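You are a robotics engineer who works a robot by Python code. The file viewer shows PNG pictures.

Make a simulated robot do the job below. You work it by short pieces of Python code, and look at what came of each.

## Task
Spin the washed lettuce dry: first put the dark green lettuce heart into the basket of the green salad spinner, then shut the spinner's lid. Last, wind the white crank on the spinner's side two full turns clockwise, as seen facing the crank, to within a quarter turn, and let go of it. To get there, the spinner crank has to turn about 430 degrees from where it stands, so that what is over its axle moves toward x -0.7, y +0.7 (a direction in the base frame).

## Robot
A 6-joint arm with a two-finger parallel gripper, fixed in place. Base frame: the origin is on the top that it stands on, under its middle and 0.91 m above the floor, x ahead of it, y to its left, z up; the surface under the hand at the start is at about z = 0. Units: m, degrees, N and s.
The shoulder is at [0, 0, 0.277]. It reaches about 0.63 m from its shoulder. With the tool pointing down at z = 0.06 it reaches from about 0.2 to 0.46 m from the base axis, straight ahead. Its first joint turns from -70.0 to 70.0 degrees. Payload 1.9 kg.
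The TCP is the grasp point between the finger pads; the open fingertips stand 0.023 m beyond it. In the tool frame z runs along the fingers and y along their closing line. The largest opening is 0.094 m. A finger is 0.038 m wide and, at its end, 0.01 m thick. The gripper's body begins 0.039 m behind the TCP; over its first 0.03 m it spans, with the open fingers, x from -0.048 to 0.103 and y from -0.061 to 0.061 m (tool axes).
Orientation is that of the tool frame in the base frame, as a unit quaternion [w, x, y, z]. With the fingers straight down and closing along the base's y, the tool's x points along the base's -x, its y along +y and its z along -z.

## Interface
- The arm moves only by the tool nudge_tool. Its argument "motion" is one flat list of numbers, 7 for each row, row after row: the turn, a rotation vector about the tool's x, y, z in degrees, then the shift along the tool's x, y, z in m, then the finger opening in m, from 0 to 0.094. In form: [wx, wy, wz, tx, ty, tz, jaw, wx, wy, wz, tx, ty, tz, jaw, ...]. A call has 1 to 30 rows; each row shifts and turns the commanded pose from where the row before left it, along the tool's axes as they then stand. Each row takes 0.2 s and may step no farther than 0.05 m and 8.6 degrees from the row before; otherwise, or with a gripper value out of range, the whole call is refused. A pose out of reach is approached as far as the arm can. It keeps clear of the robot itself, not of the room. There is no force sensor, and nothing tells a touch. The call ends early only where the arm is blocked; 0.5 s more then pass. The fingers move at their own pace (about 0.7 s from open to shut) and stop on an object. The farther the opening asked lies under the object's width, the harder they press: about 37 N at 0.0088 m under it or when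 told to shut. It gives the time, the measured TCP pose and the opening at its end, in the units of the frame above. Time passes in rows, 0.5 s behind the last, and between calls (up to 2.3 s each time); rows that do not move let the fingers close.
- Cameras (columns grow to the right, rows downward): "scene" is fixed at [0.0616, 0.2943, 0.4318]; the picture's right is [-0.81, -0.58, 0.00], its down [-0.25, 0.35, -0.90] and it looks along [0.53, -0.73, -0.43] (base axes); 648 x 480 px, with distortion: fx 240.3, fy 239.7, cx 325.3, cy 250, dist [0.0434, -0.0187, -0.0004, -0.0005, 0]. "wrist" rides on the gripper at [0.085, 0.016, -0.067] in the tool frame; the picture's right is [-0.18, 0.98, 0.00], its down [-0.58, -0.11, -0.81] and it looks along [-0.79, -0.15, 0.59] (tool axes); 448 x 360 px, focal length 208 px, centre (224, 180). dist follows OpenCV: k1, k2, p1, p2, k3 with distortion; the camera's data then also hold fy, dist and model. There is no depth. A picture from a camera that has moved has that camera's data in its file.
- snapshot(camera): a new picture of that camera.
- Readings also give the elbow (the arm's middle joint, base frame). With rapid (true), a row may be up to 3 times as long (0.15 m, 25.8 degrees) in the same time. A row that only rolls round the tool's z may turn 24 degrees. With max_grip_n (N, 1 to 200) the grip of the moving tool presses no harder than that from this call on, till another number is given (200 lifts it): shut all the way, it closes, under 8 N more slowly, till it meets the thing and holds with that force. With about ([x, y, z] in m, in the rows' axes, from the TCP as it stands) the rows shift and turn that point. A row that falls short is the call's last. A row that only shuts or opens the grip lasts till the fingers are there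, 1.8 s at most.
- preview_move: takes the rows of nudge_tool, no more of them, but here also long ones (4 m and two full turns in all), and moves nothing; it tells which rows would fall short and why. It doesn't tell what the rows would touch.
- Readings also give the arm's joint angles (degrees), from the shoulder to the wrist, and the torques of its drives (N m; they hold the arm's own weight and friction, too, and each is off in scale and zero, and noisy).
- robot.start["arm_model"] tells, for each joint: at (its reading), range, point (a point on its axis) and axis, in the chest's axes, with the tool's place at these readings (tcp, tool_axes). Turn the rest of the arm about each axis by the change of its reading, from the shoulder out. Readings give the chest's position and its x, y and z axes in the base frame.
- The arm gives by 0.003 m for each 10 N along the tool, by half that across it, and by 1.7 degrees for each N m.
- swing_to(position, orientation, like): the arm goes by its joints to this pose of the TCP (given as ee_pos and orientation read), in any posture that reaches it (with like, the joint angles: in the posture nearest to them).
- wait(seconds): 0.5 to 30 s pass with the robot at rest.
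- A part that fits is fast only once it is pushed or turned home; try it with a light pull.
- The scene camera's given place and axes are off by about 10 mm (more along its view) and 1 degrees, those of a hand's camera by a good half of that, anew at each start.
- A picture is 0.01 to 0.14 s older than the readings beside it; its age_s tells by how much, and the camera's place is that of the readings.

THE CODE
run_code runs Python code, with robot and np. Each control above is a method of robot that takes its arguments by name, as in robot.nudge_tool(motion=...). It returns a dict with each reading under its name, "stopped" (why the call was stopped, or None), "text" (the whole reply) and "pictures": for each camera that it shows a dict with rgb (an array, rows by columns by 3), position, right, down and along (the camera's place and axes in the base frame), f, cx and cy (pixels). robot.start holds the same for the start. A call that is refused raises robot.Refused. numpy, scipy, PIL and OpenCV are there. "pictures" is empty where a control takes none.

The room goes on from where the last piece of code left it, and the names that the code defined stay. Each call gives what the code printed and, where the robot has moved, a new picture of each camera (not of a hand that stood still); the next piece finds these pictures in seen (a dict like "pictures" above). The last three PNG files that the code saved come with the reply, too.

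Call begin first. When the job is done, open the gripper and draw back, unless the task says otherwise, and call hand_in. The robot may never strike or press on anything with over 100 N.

Request:
begin()

```text
The code runs in /workdir/runs/start0.
time_s: 0.0
ee_pos: [0.2219, 0.0454, 0.4773]
orientation: [0.001, 0.001, 1.0, 0.001]
grip_width: 0.0941
joint angles: [-11.3, 7.4, 0.0, 55.3, -71.0, 160.5, -59.6]
joint torques: [-0.2, -4.94, -0.01, -1.82, 0.05, 0.04, -0.05]
elbow: [0.0568, 0.0091, 0.5299]
chest position: [-0.0001, 0.0006, 0.2775]
chest axes: [[1.0, -0.0002, 0.0], [0.0002, 1.0, 0.0], [0.0, 0.0, 1.0]]
at 0 s; pictures: scene, wrist
```

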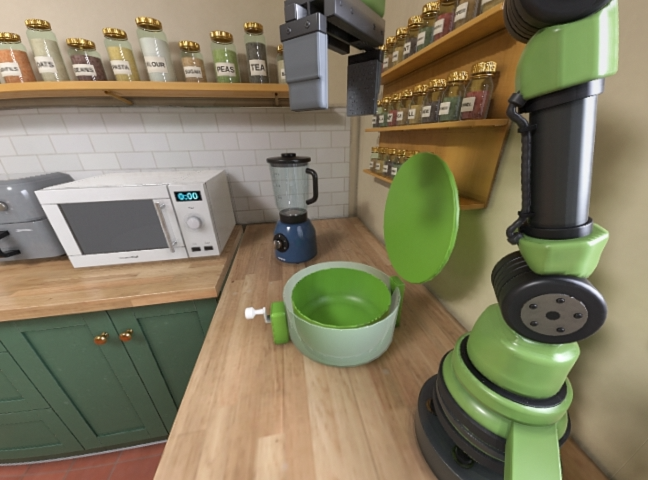

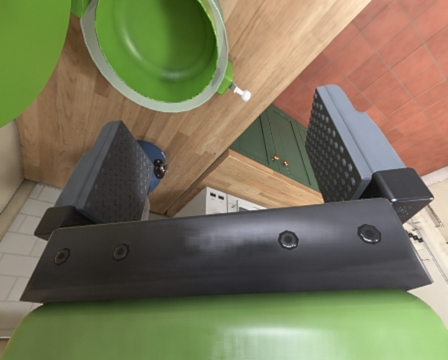

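```python
import pprint
from PIL import Image
s=robot.start
for k,v in s.items():
    if k!='pictures': print(k, v)
for c,p in s['pictures'].items():
    print(c,{k:v for k,v in p.items() if k!='rgb'})
    Image.fromarray(p['rgb']).resize((p['rgb'].shape[1]*2,p['rgb'].shape[0]*2),Image.LANCZOS).save(c+'.png')
print([m for m in dir(robot) if not m.startswith('_')])
```

```text
stopped None
text time_s: 0.0
ee_pos: [0.2219, 0.0454, 0.4773]
orientation: [0.001, 0.001, 1.0, 0.001]
grip_width: 0.0941
joint angles: [-11.3, 7.4, 0.0, 55.3, -71.0, 160.5, -59.6]
joint torques: [-0.2, -4.94, -0.01, -1.82, 0.05, 0.04, -0.05]
elbow: [0.0568, 0.0091, 0.5299]
chest position: [-0.0001, 0.0006, 0.2775]
chest axes: [[1.0, -0.0002, 0.0], [0.0002, 1.0, 0.0], [0.0, 0.0, 1.0]]
time_s 0.0
ee_pos [0.2219, 0.0454, 0.4773]
orientation [0.001, 0.001, 1.0, 0.001]
grip_width 0.0941
joint angles [-11.3, 7.4, 0.0, 55.3, -71.0, 160.5, -59.6]
joint torques [-0.2, -4.94, -0.01, -1.82, 0.05, 0.04, -0.05]
elbow [0.0568, 0.0091, 0.5299]
chest position [-0.0001, 0.0006, 0.2775]
chest axes [[1.0, -0.0002, 0.0], [0.0002, 1.0, 0.0], [0.0, 0.0, 1.0]]
arm_model {'at': [-11.35, 7.39, 0.0, 55.3, -70.97, 160.53, -59.6], 'range': [[-68.0, 68.0], [-84.0, 118.0], [0.0, 0.0], [2.0, 147.0], [-164.0, 164.0], [-164.0, 164.0], [-172.0, 172.0]], 'point': [[0.0, 0.0, -0.107], [0.0, 0.0, 0.0], [0.0097, 0.002, 0.0767], [0.0562, 0.0113, 0.2523], [0.1016, 0.0204, 0.3037], [0.2215, 0.0445, 0.3668], [0.2216, 0.0446, 0.3068]], 'axis': [[0.0, 0.0, -1.0], [-0.1968, 0.9805, 0.0], [0.0, 0.0, 0.0], [-0.1968, 0.9805, 0.0], [0.8712, 0.1748, 0.4588], [0.7484, 0.4382, -0.4979], [0.002, 0.0019, -1.0]], 'slides': [False, False, False, False, False, False, False], 'tcp': [0.2219, 0.0448, 0.1998], 'tool_axes': [[-1.0, 0.0013, -0.002], [0.0013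, 1.0, 0.0019], [0.002, 0.0019, -1.0]]}
scene {'position': array([0.0616, 0.2943, 0.4318]), 'right': array([-0.8123, -0.5833,  0.    ]), 'down': array([-0.2536,  0.3532, -0.9005]), 'along': array([ 0.5253, -0.7315, -0.4348]), 'f': 240.3, 'cx': 325.3, 'cy': 250.0, 'fy': 239.7, 'dist': array([ 0.0434, -0.0187, -0.0004, -0.0005,  0.    ]), 'model': 'radial', 'age_s': 0.054}
wrist {'position': array([0.1371, 0.06  , 0.543 ]), 'right': array([0.1838, 0.9829, 0.0025]), 'down': array([ 0.58  , -0.1106,  0.807 ]), 'along': array([ 0.7935, -0.1469, -0.5904]), 'f': 207.5, 'cx': 224.0, 'cy': 180.0, 'age_s': 0.025}
['Refused', 'start']
at 0 s; pictures: scene.png, wrist.png
```

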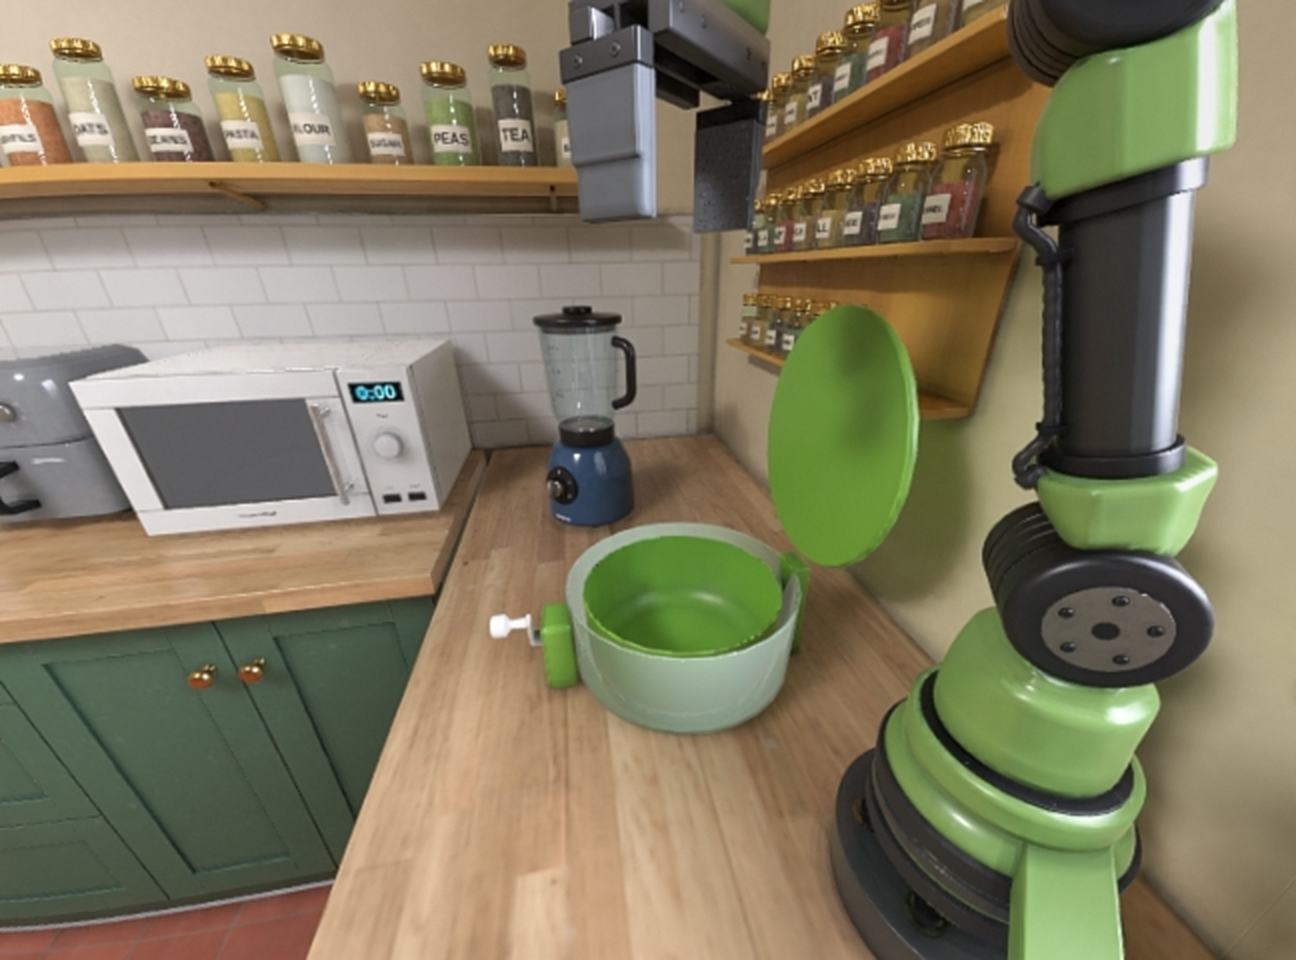

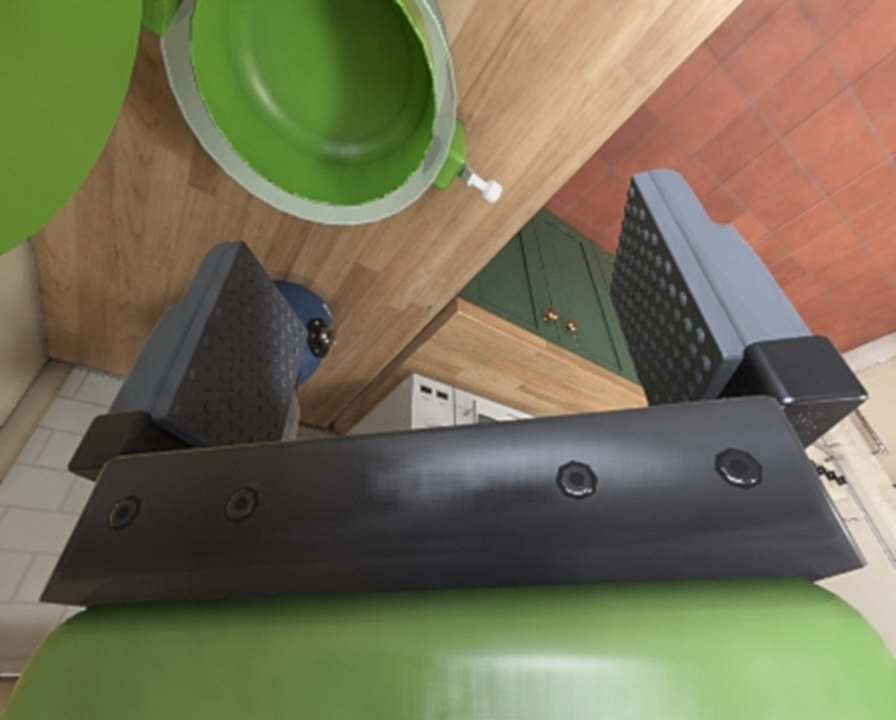

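```python
import cv2
from scipy.spatial.transform import Rotation as Ro
from scipy.optimize import least_squares
np.set_printoptions(precision=4,suppress=True)
AM=robot.start['arm_model']; CH=np.array([0,0,0.2775])
def q2R(q): return Ro.from_quat([q[1],q[2],q[3],q[0]]).as_matrix()
def R2q(R):
    q=Ro.from_matrix(R).as_quat(); return [float(q[3]),float(q[0]),float(q[1]),float(q[2])]
def fk(q,full=False):
    R=np.eye(3);t=np.zeros(3);pts=[]
    for i in range(7):
        a=np.array(AM['axis'][i]);p=np.array(AM['point'][i])
        pts.append(R@p+t+CH)
        if i==2: continue
        Ri=Ro.from_rotvec(a/np.linalg.norm(a)*np.radians(q[i]-AM['at'][i])).as_matrix()
        t=t+R@(p-Ri@p);R=R@Ri
    P=R@np.array(AM['tcp'])+t+CH; RR=R@np.array(AM['tool_axes']).T
    return (P,RR,pts) if full else (P,RR)
IDX=[0,1,3,4,5,6]
LO=np.array([AM['range'][i][0] for i in IDX]);HI=np.array([AM['range'][i][1] for i in IDX])
def ik(P,R,q0):
    def f(x):
        q=np.zeros(7);q[IDX]=x;p,r=fk(q)
        return np.r_[(p-P)*1000,np.degrees(Ro.from_matrix(r@R.T).as_rotvec())*3]
    x0=np.clip(np.array(q0)[IDX],LO+1e-3,HI-1e-3)
    s=least_squares(f,x0,bounds=(LO,HI),max_nfev=60)
    q=np.zeros(7);q[IDX]=s.x
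    return q,np.linalg.norm(s.fun)
def ray(c,u,v):
    if 'dist' in c:
        K=np.array([[c['f'],0,c['cx']],[0,c.get('fy',c['f']),c['cy']],[0,0,1]])
        x,y=cv2.undistortPoints(np.array([[[u,v]]],float),K,np.array(c['dist']))[0,0]
    else: x,y=(u-c['cx'])/c['f'],(v-c['cy'])/c['f']
    d=np.array(c['along'])+x*np.array(c['right'])+y*np.array(c['down'])
    return np.array(c['position']),d/np.linalg.norm(d)
def proj(c,P):
    P=np.atleast_2d(P)-np.array(c['position'])
    X=np.c_[P@c['right'],P@c['down'],P@c['along']]
    x,y=X[:,0]/X[:,2],X[:,1]/X[:,2]
    if 'dist' in c:
        k1,k2,p1,p2,k3=c['dist'];r2=x*x+y*y;g=1+k1*r2+k2*r2**2+k3*r2**3
        x,y=x*g+2*p1*x*y+p2*(r2+2*x*x),y*g+p1*(r2+2*y*y)+2*p2*x*y
    return np.c_[c['f']*x+c['cx'],c.get('fy',c['f'])*y+c['cy']]
def onz(c,u,v,z=0):
    o,d=ray(c,u,v);return o+d*(z-o[2])/d[2]
def tri(obs):
    A=np.zeros((3,3));b=np.zeros(3)
    for c,u,v in obs:
        o,d=ray(c,u,v);M=np.eye(3)-np.outer(d,d);A+=M;b+=M@o
    P=np.linalg.solve(A,b)
    return P,[np.round(proj(c,P)[0]-[u,v],1) for c,u,v in obs]
def crop(c,box,k,name):
    Image.fromarray(c['rgb']).crop(box).resize(((box[2]-box[0])*k,(box[3]-box[1])*k),Image.BICUBIC).save(name)
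S0=s['pictures']['scene'];W0=s['pictures']['wrist']
print('knob',tri([(S0,249,313),(W0,246,95.5)]))
print('hinge',tri([(S0,398,283),(W0,78,5)]))
for uv in [(155,478),(217,298),(243,225),(357,217),(606,478),(0,479),(324,479)]: print(uv,onz(S0,*uv))
for uv in [(370,0),(230,148),(165,215),(25,178)]: print(uv,onz(W0,*uv))
print(fk(s['joint angles']))
```

```text
knob (array([0.4231, 0.0621, 0.0907]), [array([0.9, 0.4]), array([0.5, 0.7])])
hinge (array([ 0.1973, -0.1875,  0.1191]), [array([0.9, 0.1]), array([1.3, 1.4])])
(155, 478) [0.3507 0.2942 0.    ]
(217, 298) [0.6511 0.012  0.    ]
(243, 225) [ 1.1089 -0.4259  0.    ]
(357, 217) [ 0.6907 -0.8953  0.    ]
(606, 478) [-0.1609 -0.0657  0.    ]
(0, 479) [0.521  0.4355 0.    ]
(324, 479) [0.1605 0.1594 0.    ]
(370, 0) [0.3139 0.3299 0.    ]
(230, 148) [ 0.676 -0.017  0.   ]
(165, 215) [ 1.1385 -0.4711  0.    ]
(25, 178) [ 0.6901 -0.9241  0.    ]
(array([0.222 , 0.0445, 0.4773]), array([[-1.    ,  0.0022,  0.0022],
       [ 0.0022,  1.    ,  0.001 ],
       [-0.0022,  0.001 , -1.    ]]))
at 0 s; pictures: none, as the robot has not moved
```

```python
class St: pass
st=St(); st.P=np.array(s['ee_pos']); st.R=q2R(s['orientation']); st.g=0.094; st.q=s['joint angles']; st.last=s
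def rows_for(wps,step=0.03,ang=6.0):
    P,R=st.P.copy(),st.R.copy();rows=[];poses=[]
    for wp in wps:
        P1,R1,g=wp; P1=np.array(P1,float)
        rv=Ro.from_matrix(R.T@R1).as_rotvec()
        n=max(1,int(np.ceil(max(np.linalg.norm(P1-P)/step,np.degrees(np.linalg.norm(rv))/ang)-1e-9)))
        P0,R0=P.copy(),R.copy()
        for i in range(1,n+1):
            Pn=P0+(P1-P0)*i/n;Rn=R0@Ro.from_rotvec(rv*i/n).as_matrix()
            rows.append(list(np.degrees(Ro.from_matrix(R.T@Rn).as_rotvec()))+list(R.T@(Pn-P))+[g]);poses.append((Pn,Rn,g))
            P,R=Pn,Rn
    return rows,poses
def rep(r):
    st.q=r['joint angles'];st.last=r
    e=np.array(r['ee_pos'])-st.P; a=np.degrees(Ro.from_matrix(q2R(r['orientation'])@st.R.T).as_rotvec())
    print('t',r['time_s'],'pos',r['ee_pos'],'err mm',np.round(e*1000,1),'deg',np.round(a,1),'g',r['grip_width'],'q',r['joint angles'],'tau',r['joint torques'],'stopped',r['stopped'])
def go(wps,step=0.03,ang=6.0,**kw):
    rows,poses=rows_for(wps,step,ang)
    for i in range(0,len(rows),30):
        ch=rows[i:i+30]
        r=robot.nudge_tool(motion=[float(x) for row in ch for x in row],**kw)
        st.P,st.R,st.g=poses[i+len(ch)-1]
        rep(r)
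        if r['stopped']:
            print(r['text']); st.P=np.array(r['ee_pos']);st.R=q2R(r['orientation']);break
    return r
def prev(wps,step=0.03,ang=6.0):
    rows,poses=rows_for(wps,step,ang)
    q=st.q
    for k,(P,R,g) in enumerate(poses):
        q,e=ik(P,R,q)
        if k%3==0 or k==len(poses)-1 or e>1: print(k,np.round(P,3),np.round(q,0),round(e,1))
def Rz(a): return Ro.from_euler('z',a,degrees=True).as_matrix()
def Ry(a): return Ro.from_euler('y',a,degrees=True).as_matrix()
def Rx(a): return Ro.from_euler('x',a,degrees=True).as_matrix()
RD=np.diag([-1.,1,-1])
def big(c,name,k=2): Image.fromarray(c['rgb']).resize((c['rgb'].shape[1]*k,c['rgb'].shape[0]*k),Image.BICUBIC).save(name)
r=go([(st.P,Rz(90)@RD,0.094)],ang=8)
W1=r['pictures']['wrist']
```

```text
t 0.6 pos [0.2218, 0.0456, 0.4772] err mm [-0.1  0.2 -0.1] deg [  0.2  -0.  -88.3] g 0.0941 q [-11.4, 7.4, 0.0, 55.3, -70.9, 160.5, -61.3] tau [-0.23, -4.95, -0.02, -1.85, 0.03, 0.02, -0.08] stopped None
Traceback (most recent call last):
  File "code3", line 42, in <module>
    W1=r['pictures']['wrist']
       ~~~~~~~~~~~~~^^^^^^^^^
KeyError: 'wrist'
at 1 s; pictures: scene, wrist
```

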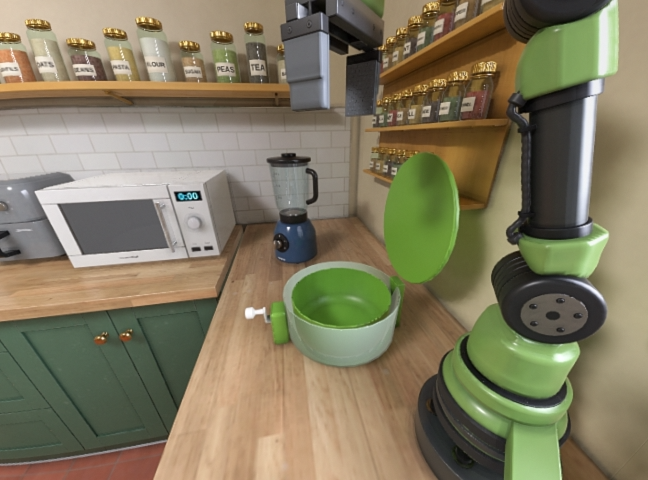

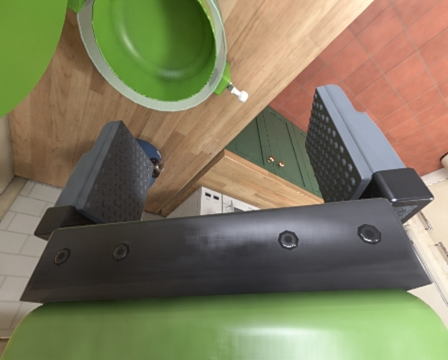

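```python
print(r['text']); print(r.keys())
st.P=np.array(r['ee_pos']);st.R=q2R(r['orientation'])
rows,poses=rows_for([(st.P,Rz(90)@RD,0.094)],ang=8);print(np.array(rows))
print(robot.preview_move(motion=[float(x) for row in rows for x in row])['text'])
```

```text
time_s: 0.6
ee_pos: [0.2218, 0.0456, 0.4772]
orientation: [0.001, -0.015, 1.0, 0.001]
grip_width: 0.0941
joint angles: [-11.4, 7.4, 0.0, 55.3, -70.9, 160.5, -61.3]
joint torques: [-0.23, -4.95, -0.02, -1.85, 0.03, 0.02, -0.08]
elbow: [0.0568, 0.0091, 0.5299]
out of reach, approached as far as the arm can: row 1 (row 1: the arm would meet the robot's body; short by 0.0 m and 6.0 degrees)
joints allow a turn about the tool's z of: [230.0, 0.0]
chest position: [-0.0001, 0.0006, 0.2775]
chest axes: [[1.0, 0.0, 0.0], [0.0, 1.0, 0.0], [0.0, 0.0, 1.0]]
dict_keys(['stopped', 'text', 'time_s', 'ee_pos', 'orientation', 'grip_width', 'joint angles', 'joint torques', 'elbow', 'out of reach, approached as far as the arm can', "joints allow a turn about the tool's z of", 'chest position', 'chest axes', 'pictures'])
[[-0.      0.0149 -7.3568  0.      0.      0.      0.094 ]
 [-0.      0.0149 -7.3568  0.      0.      0.      0.094 ]
 [ 0.      0.0149 -7.3568  0.      0.      0.      0.094 ]
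 [ 0.      0.0149 -7.3568  0.      0.      0.      0.094 ]
 [-0.      0.0149 -7.3568  0.      0.      0.      0.094 ]
 [ 0.      0.0149 -7.3568  0.      0.      0.      0.094 ]
 [ 0.      0.0149 -7.3568  0.      0.      0.      0.094 ]
 [-0.      0.0149 -7.3568  0.      0.      0.      0.094 ]
 [ 0.      0.0149 -7.3568  0.      0.      0.      0.094 ]
 [ 0.      0.0149 -7.3568  0.      0.      0.      0.094 ]
 [-0.      0.0149 -7.3568  0.      0.      0.      0.094 ]
 [-0.      0.0149 -7.3568  0.      0.      0.      0.094 ]]
would fall short: row 1, 2, 3, 4, 5, 6, 7, 8, 9, 10, 11, 12 (row 1: the arm would meet the robot's body; short by 0.0 m and 7.0 degrees; another posture of the arm reaches the last pose)
at 1 s; pictures: scene, wrist
```

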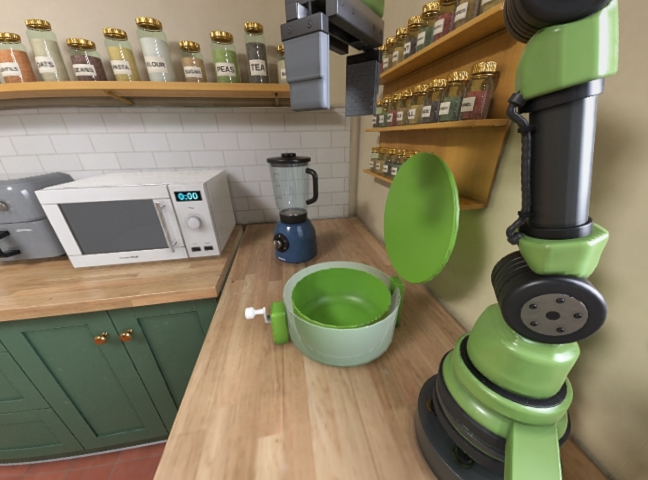

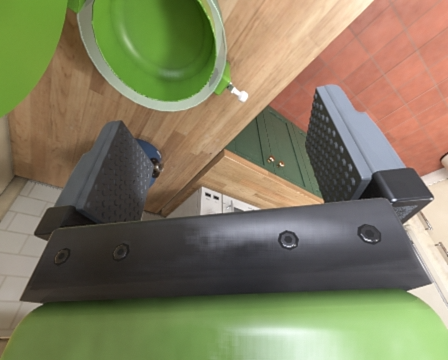

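```python
def go(wps,step=0.03,ang=6.0,check=True,**kw):
    rows,poses=rows_for(wps,step,ang)
    for i in range(0,len(rows),30):
        ch=rows[i:i+30]; m=[float(x) for row in ch for x in row]
        if check:
            t=robot.preview_move(motion=m)['text']
            if 'would fall short' in t: print('PREVIEW',t); raise RuntimeError('short')
        r=robot.nudge_tool(motion=m,**kw)
        st.P,st.R,st.g=poses[i+len(ch)-1]
        rep(r)
        if r['stopped'] or 'out of reach' in r['text']:
            print(r['text']); st.P=np.array(r['ee_pos']);st.R=q2R(r['orientation']);raise RuntimeError('stopped')
    return r
def snap(c='wrist'): return robot.snapshot(camera=c)['pictures'][c]
print(robot.preview_move(motion=[0,0,5,0,0,0,0.094])['text'])
go([(st.P,Rz(-90)@RD,0.094)],ang=8); W1=snap(); big(W1,'a.png')
go([(st.P,Rz(-179)@RD,0.094)],ang=8); W2=snap(); big(W2,'b.png')
go([(st.P,Rz(-220)@RD,0.094)],ang=8); W3=snap(); big(W3,'c.png')
```

```text
every row is in reach
t 3.5 pos [0.2223, 0.0461, 0.4776] err mm [0.5 0.5 0.4] deg [-0.1 -0.1 -0. ] g 0.0941 q [-11.6, 7.8, 0.0, 54.6, -72.8, 162.3, 29.0] tau [-0.21, -5.07, -0.03, -2.05, -0.02, 0.09, -0.01] stopped None
t 6.4 pos [0.2216, 0.0449, 0.4776] err mm [-0.2 -0.7  0.4] deg [0.1 0.1 0.1] g 0.0941 q [-11.2, 7.6, 0.0, 54.8, -72.5, 162.3, 117.5] tau [-0.33, -4.29, -0.08, -1.93, -0.04, 0.06, 0.0] stopped None
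t 8.0 pos [0.2218, 0.043, 0.4778] err mm [ 0.  -2.6  0.6] deg [ 0.1 -0.1 -0.1] g 0.0941 q [-11.0, 7.6, 0.0, 54.7, -72.1, 161.8, 158.8] tau [-0.77, -5.62, 0.02, -1.58, 0.06, -0.06, -0.02] stopped None
at 8 s; pictures: scene, wrist, a.png, b.png, c.png
```

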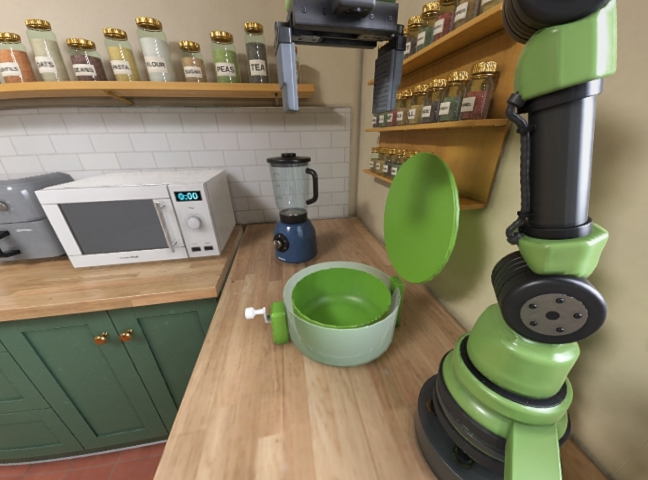

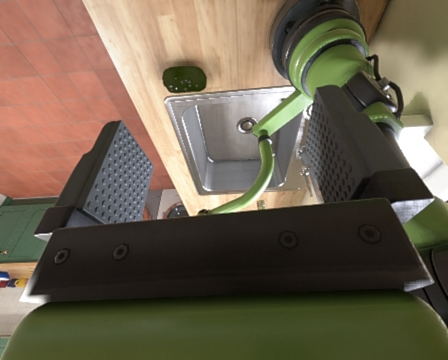

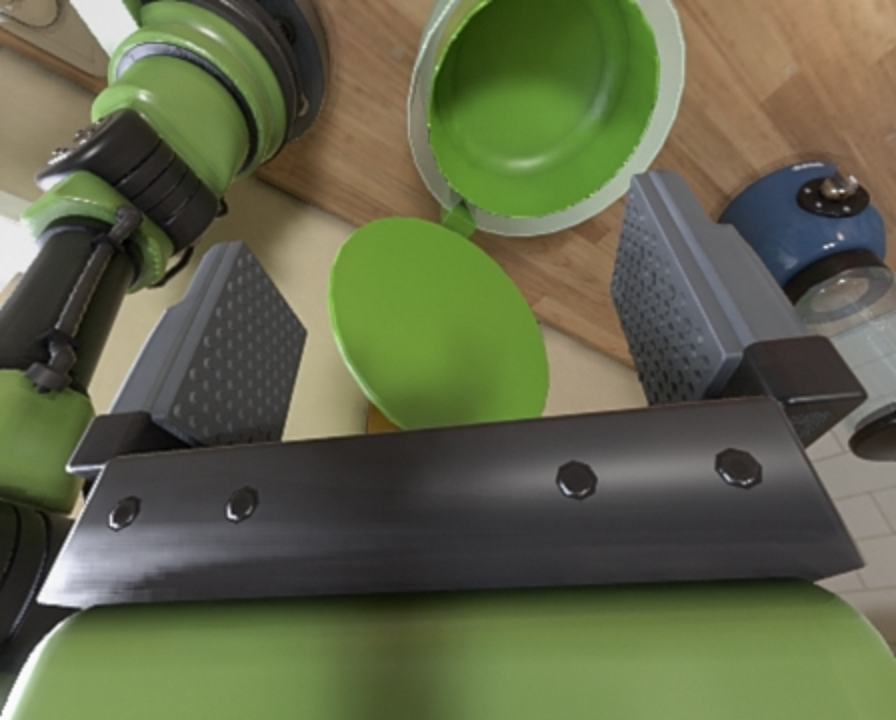

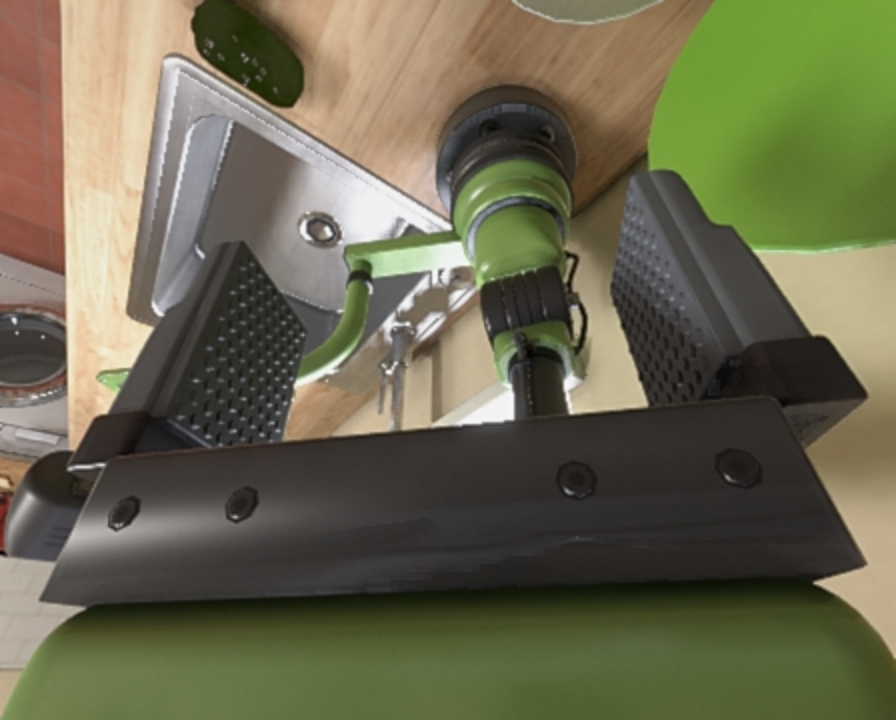

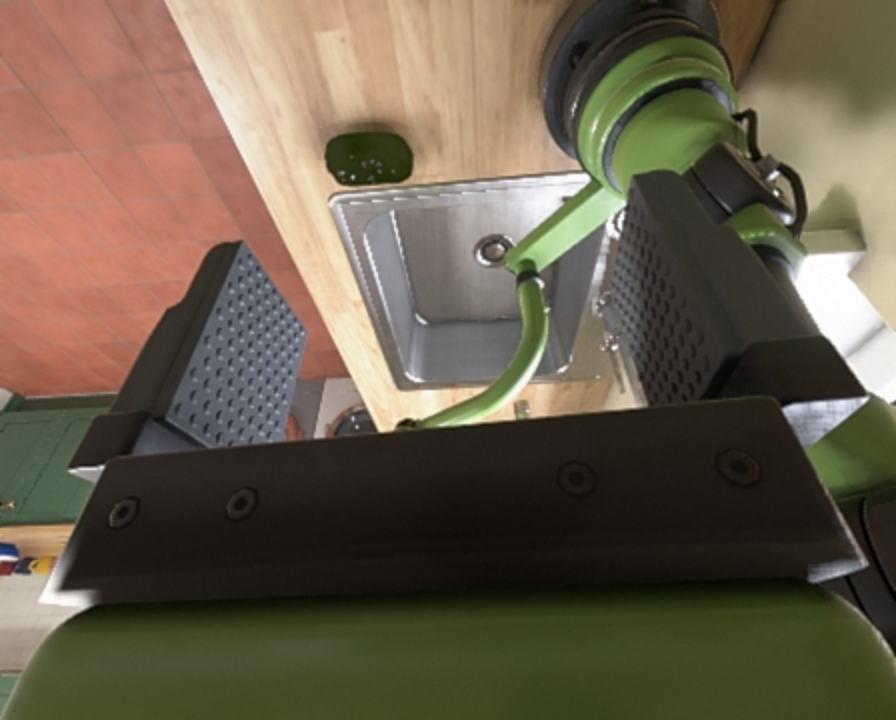

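```python
for z in (0.02,0.03):
    print('z',z,'W3',[onz(W3,u,v,z) for u,v in [(162.5,79),(206.5,78),(184.5,66),(184.5,92),(184.5,79)]])
    print('W2',[onz(W2,u,v,z) for u,v in [(99,4),(149,49),(124,26)]])
print('sink',[onz(W3,u,v,0) for u,v in [(165,98),(290,87),(198,195)]])
print('hinge',tri([(S0,398,283),(W0,78,5),(W1,229,108)]))
crop(W3,(140,45,230,115),10,'a.png')
crop(S0,(230,140,470,380),4,'b.png')
crop(W0,(190,40,280,130),10,'c.png')
```

```text
z 0.02 W3 [array([0.2239, 0.2921, 0.02  ]), array([0.1382, 0.2181, 0.02  ]), array([0.1969, 0.2281, 0.02  ]), array([0.1618, 0.2873, 0.02  ]), array([0.1803, 0.2562, 0.02  ])]
W2 [array([0.2238, 0.2963, 0.02  ]), array([0.1312, 0.2351, 0.02  ]), array([0.1817, 0.2675, 0.02  ])]
z 0.03 W3 [array([0.2249, 0.2861, 0.03  ]), array([0.1409, 0.2135, 0.03  ]), array([0.1984, 0.2233, 0.03  ]), array([0.164 , 0.2814, 0.03  ]), array([0.1821, 0.2508, 0.03  ])]
W2 [array([0.2254, 0.2912, 0.03  ]), array([0.1346, 0.2312, 0.03  ]), array([0.1841, 0.2629, 0.03  ])]
sink [array([0.1912, 0.3511, 0.    ]), array([-0.0586,  0.1018,  0.    ]), array([-0.1749,  0.7305,  0.    ])]
hinge (array([ 0.1947, -0.1717,  0.1264]), [array([-0. ,  0.9]), array([ 7. , -1.6]), array([0.5, 5.5])])
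at 8 s; pictures: a.png, b.png, c.png
```

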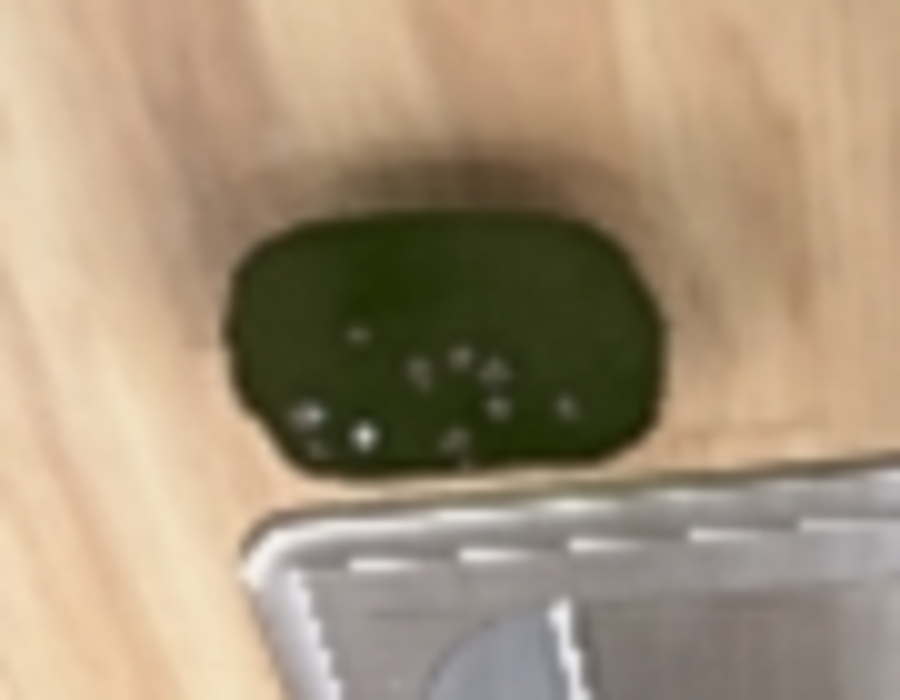

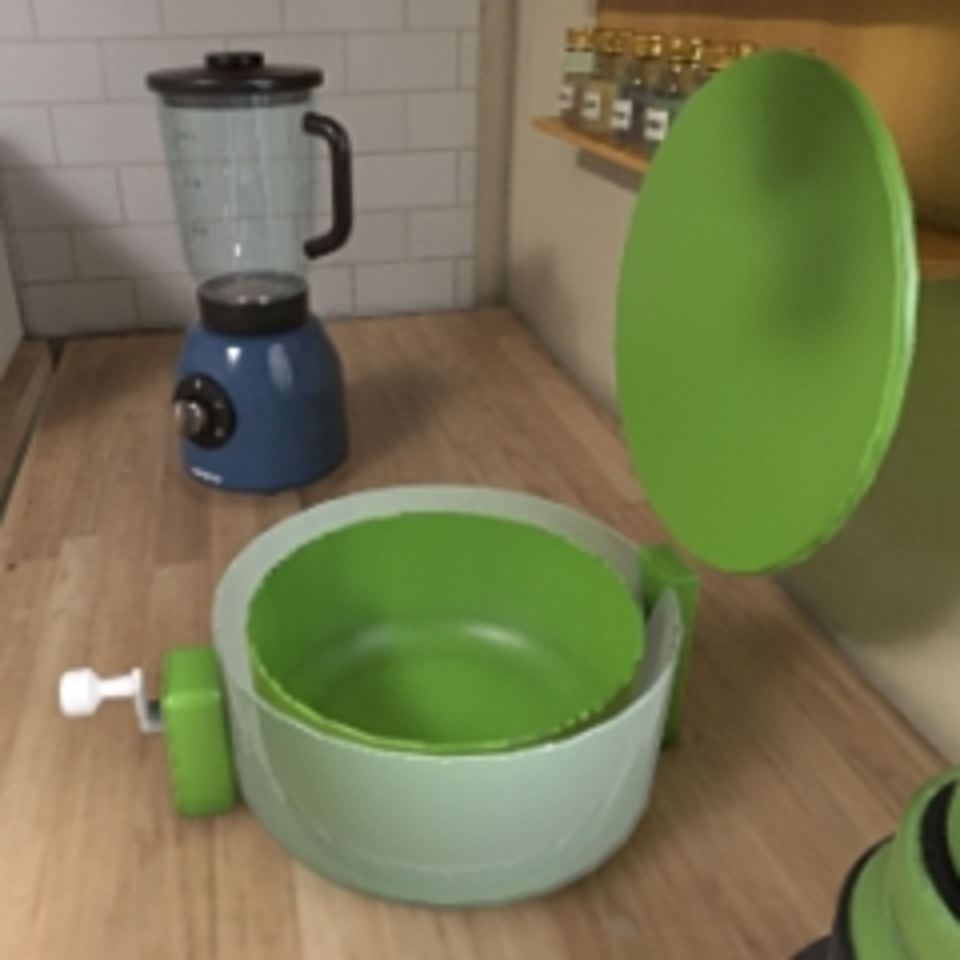

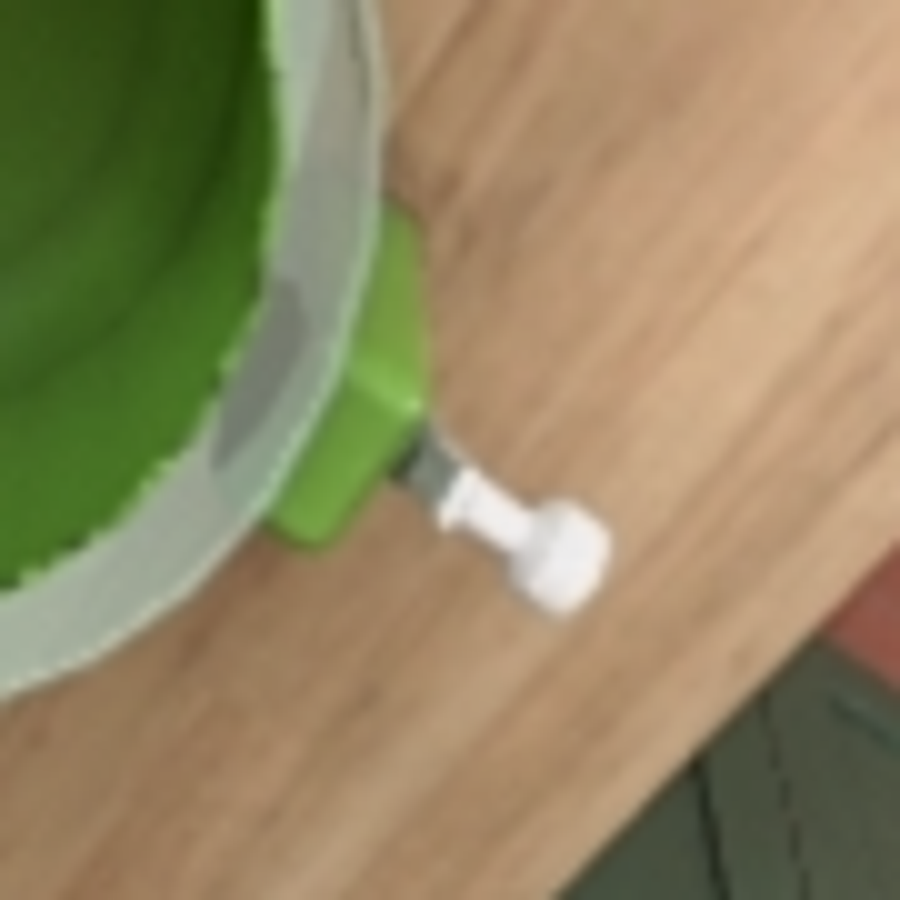

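```python
RL=Rz(-139)@RD
wps=[((0.24,0.06,0.45),Rz(-160)@RD,0.094),((0.25,0.16,0.32),RL,0.094),((0.20,0.245,0.20),RL,0.094)]
prev(wps)
go(wps[:2]); W4=snap(); big(W4,'a.png')
go(wps[2:]); W5=snap(); big(W5,'b.png')
```

```text
0 [0.224 0.047 0.474] [-12.   8.   0.  56. -69. 158. 157.] 0.0
3 [0.229 0.051 0.466] [-13.   8.   0.  58. -62. 151. 146.] 0.0
6 [0.235 0.056 0.458] [-13.   8.   0.  60. -58. 145. 134.] 0.0
9 [0.24 0.06 0.45] [-14.   9.   0.  62. -54. 140. 120.] 0.0
12 [0.245 0.11  0.385] [-24.   9.   0.  81. -35. 109. 138.] 0.0
15 [0.25 0.16 0.32] [-33.  16.   0.  89. -26.  89. 146.] 0.0
18 [0.225 0.202 0.26 ] [-42.  21.   0.  99. -19.  70. 162.] 0.0
21 [0.2   0.245 0.2  ] [-50.  31.   0. 102. -13.  56. 172.] 5.0
t 11.8 pos [0.2496, 0.1604, 0.3201] err mm [-0.4  0.4  0.1] deg [ 0.   0.  -0.1] g 0.0941 q [-33.0, 16.2, 0.0, 89.4, -26.1, 88.6, 146.1] tau [0.27, -7.46, -0.05, -2.02, 0.1, -0.06, -0.02] stopped None
PREVIEW would fall short: row 6 (row 6: joint 6 at its end (1 is at the shoulder); short by 0.01 m and 1.0 degrees; no clear posture reaches the last pose from here; it does with the tool turned by [11.0, 10.0, 0.0] degrees about the base axes)
Traceback (most recent call last):
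  File "code7", line 6, in <module>
    go(wps[2:]); W5=snap(); big(W5,'b.png')
    ~~^^^^^^^^^
  File "code5", line 8, in go
    if 'would fall short' in t: print('PREVIEW',t); raise RuntimeError('short')
                                                    ^^^^^^^^^^^^^^^^^^^^^^^^^^^
RuntimeError: short
at 12 s; pictures: scene, wrist, a.png
```

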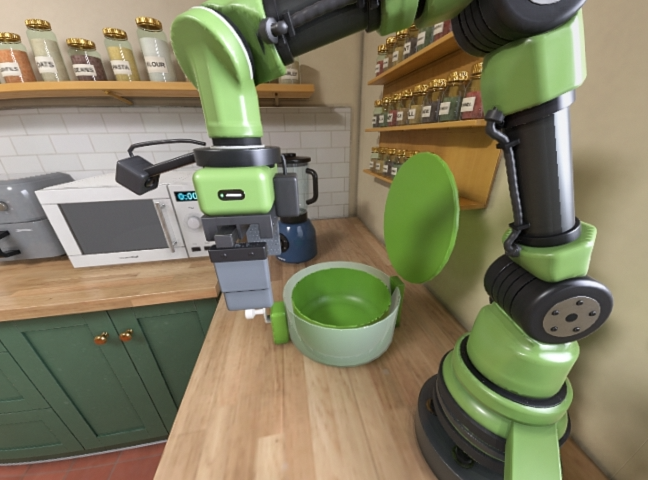

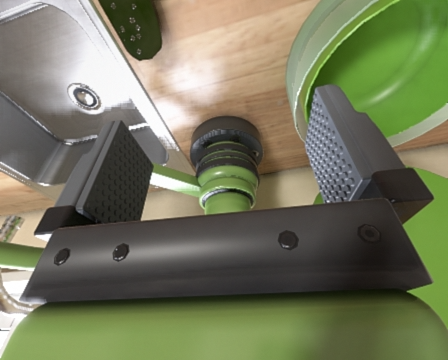

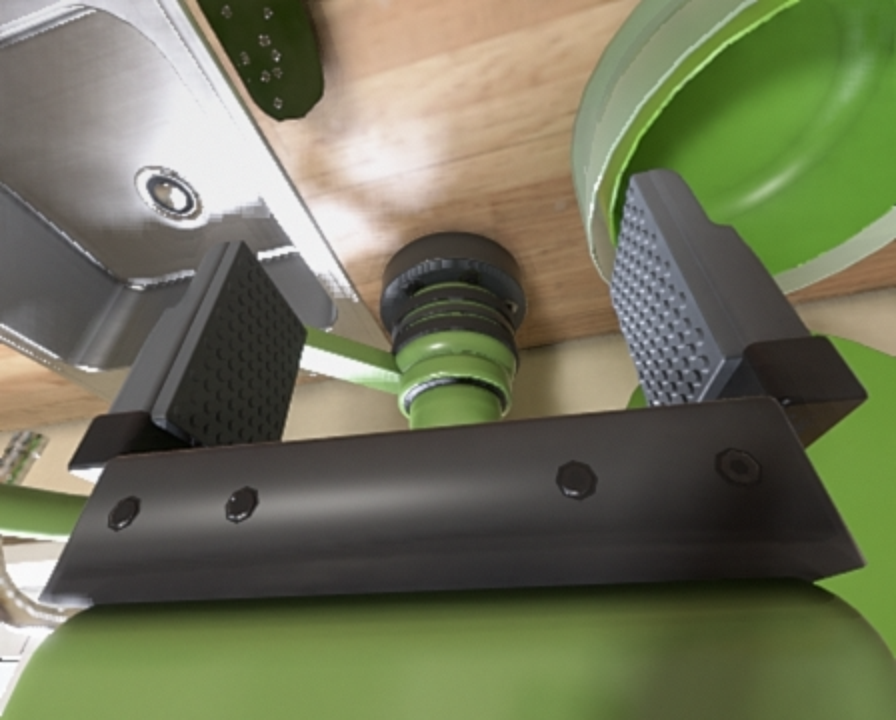

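```python
RC=Rz(-132)@RD
wps=[((0.38,0.10,0.24),RC,0.094),((0.42,0.13,0.17),RC,0.094),((0.39,0.19,0.10),RC,0.094)]
prev(wps)
go(wps[:1]); W6=snap(); big(W6,'a.png')
go(wps[1:2]); W7=snap(); big(W7,'b.png')
```

```text
0 [0.272 0.15  0.307] [-29.  20.   0.  88. -25.  86. 142.] 0.0
3 [0.337 0.12  0.267] [-20.  33.   0.  78. -24.  82. 130.] 0.0
6 [0.393 0.11  0.217] [-16.  49.   0.  61. -24.  83. 124.] 0.0
9 [0.412 0.145 0.153] [-19.  63.   0.  49. -23.  80. 128.] 0.0
12 [0.39 0.19 0.1 ] [-26.  68.   0.  53. -19.  69. 139.] 0.0
t 13.5 pos [0.3793, 0.1, 0.2402] err mm [-0.7  0.   0.2] deg [-0.   0.1  0.2] g 0.0941 q [-14.7, 43.2, 0.0, 65.4, -24.6, 84.9, 121.9] tau [-0.23, -10.47, 0.09, -2.04, 0.01, -0.06, -0.01] stopped None
t 14.6 pos [0.4157, 0.1292, 0.1693] err mm [-4.3 -0.8 -0.7] deg [-0.1  0.2  0.2] g 0.0941 q [-17.3, 61.2, 0.0, 48.3, -24.2, 83.9, 125.0] tau [-0.4, -12.03, -0.08, -2.1, 0.11, -0.05, -0.01] stopped None
at 15 s; pictures: scene, wrist, a.png, b.png
```

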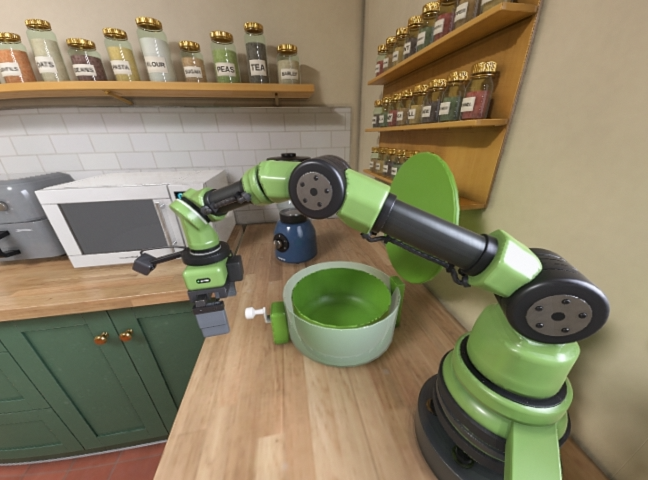

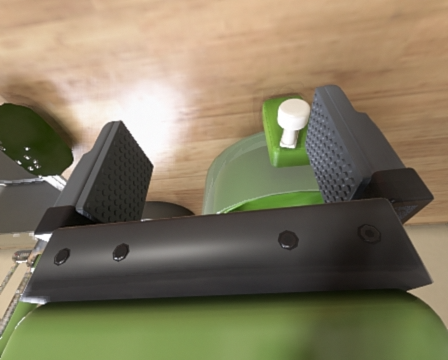

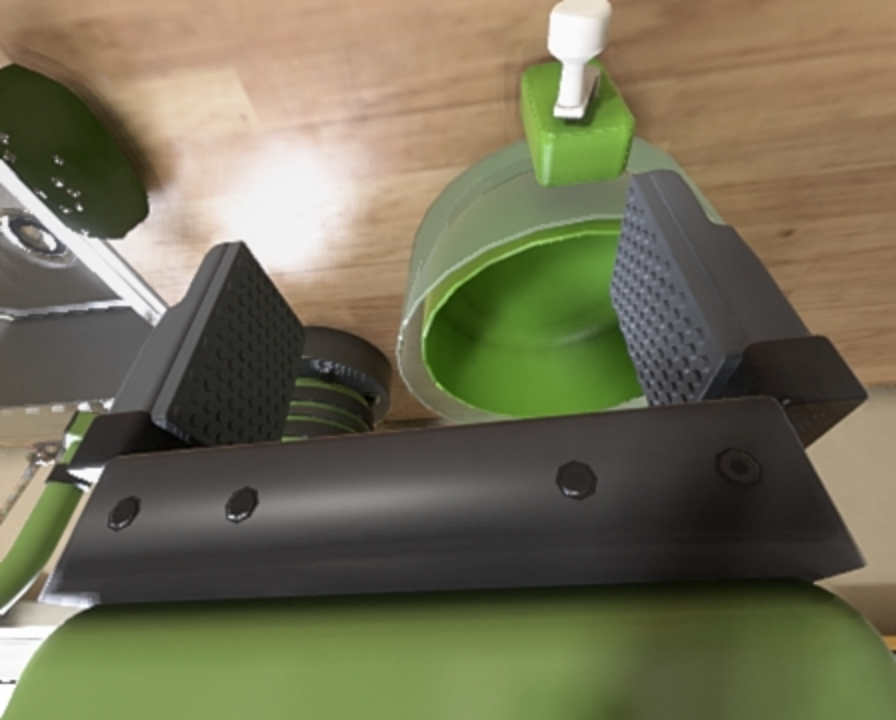

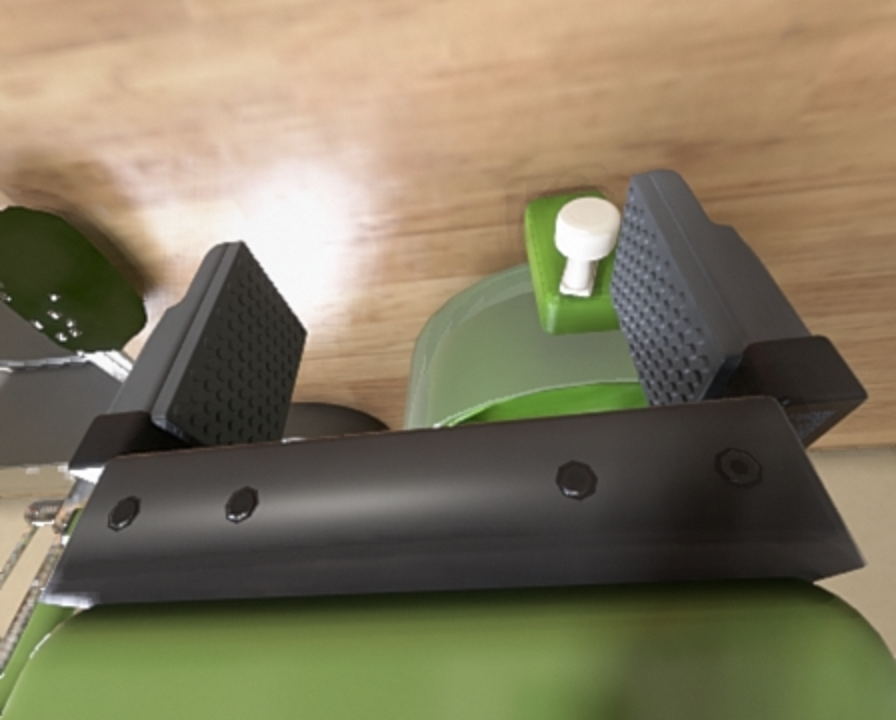

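```python
go([((0.375,0.17,0.09),Rz(-110)@RD,0.094)]); robot.wait(seconds=0.5); W8=snap(); big(W8,'a.png')
go([((0.38,0.13,0.16),Rz(-110)@RD,0.094),((0.36,0.09,0.16),Rz(-60)@RD,0.094)]); robot.wait(seconds=0.5); W9=snap(); big(W9,'b.png')
```

```text
t 15.9 pos [0.3737, 0.1683, 0.0874] err mm [-1.3 -1.7 -2.6] deg [0.  0.2 0.2] g 0.0941 q [-24.4, 63.8, 0.0, 67.0, -15.3, 57.5, 118.8] tau [0.16, -10.41, -0.01, -2.05, 0.07, 0.06, -0.08] stopped None
t 19.3 pos [0.3609, 0.0893, 0.1591] err mm [ 0.9 -0.7 -0.9] deg [ 0.1 -0.2  0.1] g 0.0941 q [-14.0, 45.6, 0.0, 85.0, -15.3, 57.6, 58.5] tau [0.1, -10.16, -0.1, -1.69, -0.02, 0.1, -0.1] stopped None
at 20 s; pictures: scene, wrist, a.png, b.png
```

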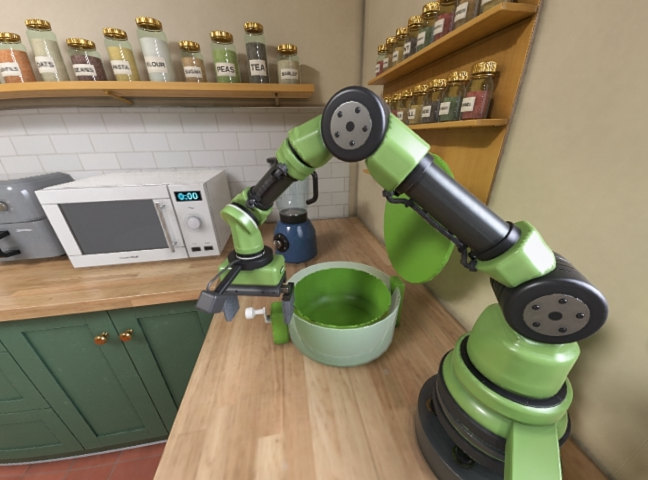

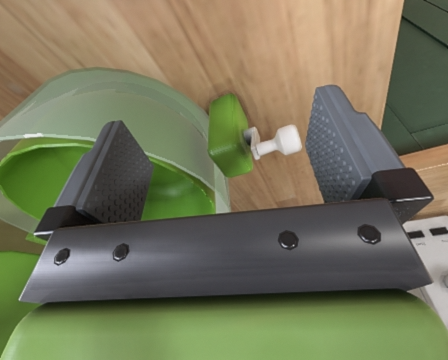

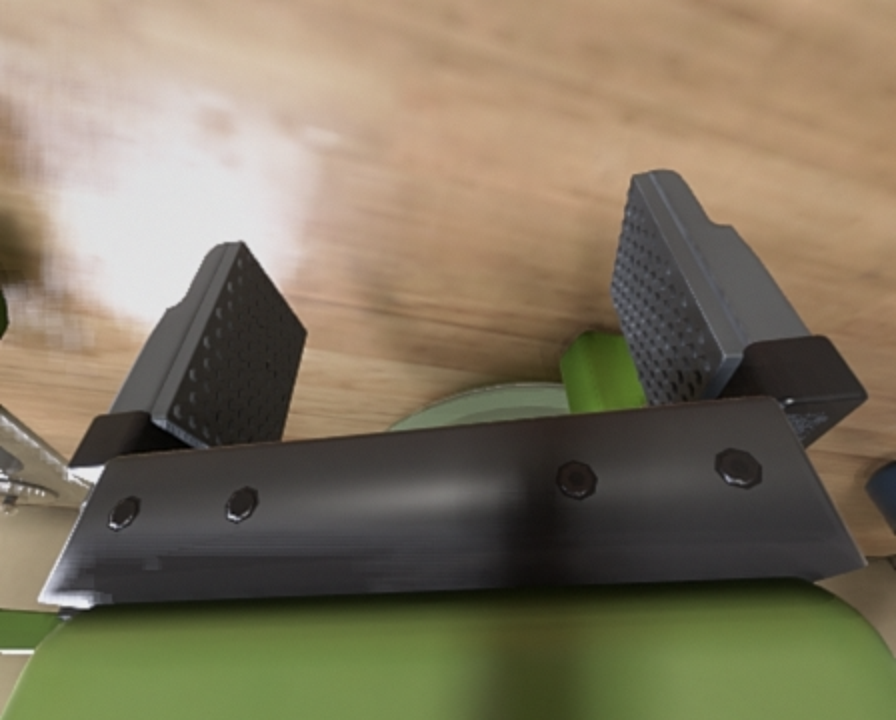

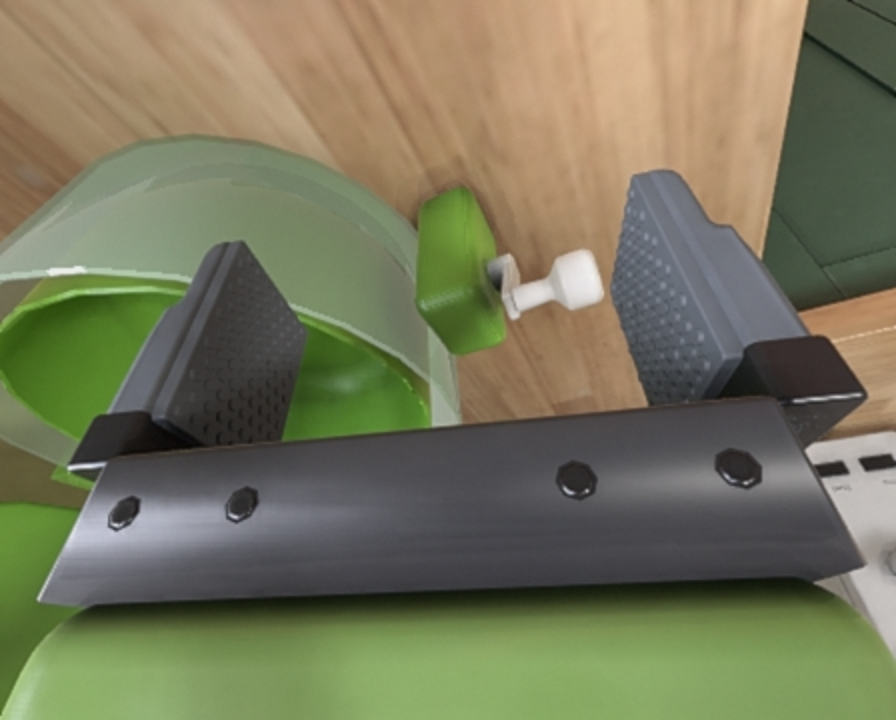

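```python
RL=Rz(41)@RD
wps=[((0.30,0.16,0.20),Rz(-30)@RD,0.094),((0.24,0.21,0.18),RL,0.094),((0.16,0.235,0.15),RL,0.094)]
prev(wps)
go(wps); robot.wait(seconds=0.5); W10=snap(); big(W10,'a.png')
```

```text
0 [0.348 0.104 0.168] [-17.  43.   0.  88. -15.  57.  55.] 0.0
3 [0.312 0.146 0.192] [-25.  37.   0.  93. -16.  59.  45.] 0.0
6 [0.29  0.168 0.197] [-30.  34.   0.  96. -15.  58.  33.] 0.0
9 [0.275 0.181 0.192] [-33.  34.   0.  99. -15.  55.  19.] 0.0
12 [0.26  0.193 0.187] [-37.  34.   0. 101. -14.  53.   5.] 0.0
15 [0.245 0.206 0.182] [-40.  34.   0. 103. -13.  51.  -8.] 0.0
18 [0.187 0.227 0.16 ] [-51.  33.   0. 113. -10.  40.  -1.] 0.0
19 [0.16  0.235 0.15 ] [-56.  33.   0. 117.  -9.  35.   6.] 0.0
t 24.3 pos [0.1575, 0.2328, 0.1505] err mm [-2.5 -2.2  0.5] deg [-0.1 -0.3 -0. ] g 0.0941 q [-56.1, 32.6, 0.0, 117.5, -9.5, 34.7, 6.7] tau [-0.28, -6.79, 0.02, -1.32, 0.1, 0.07, -0.09] stopped None
at 25 s; pictures: scene, wrist, a.png
```

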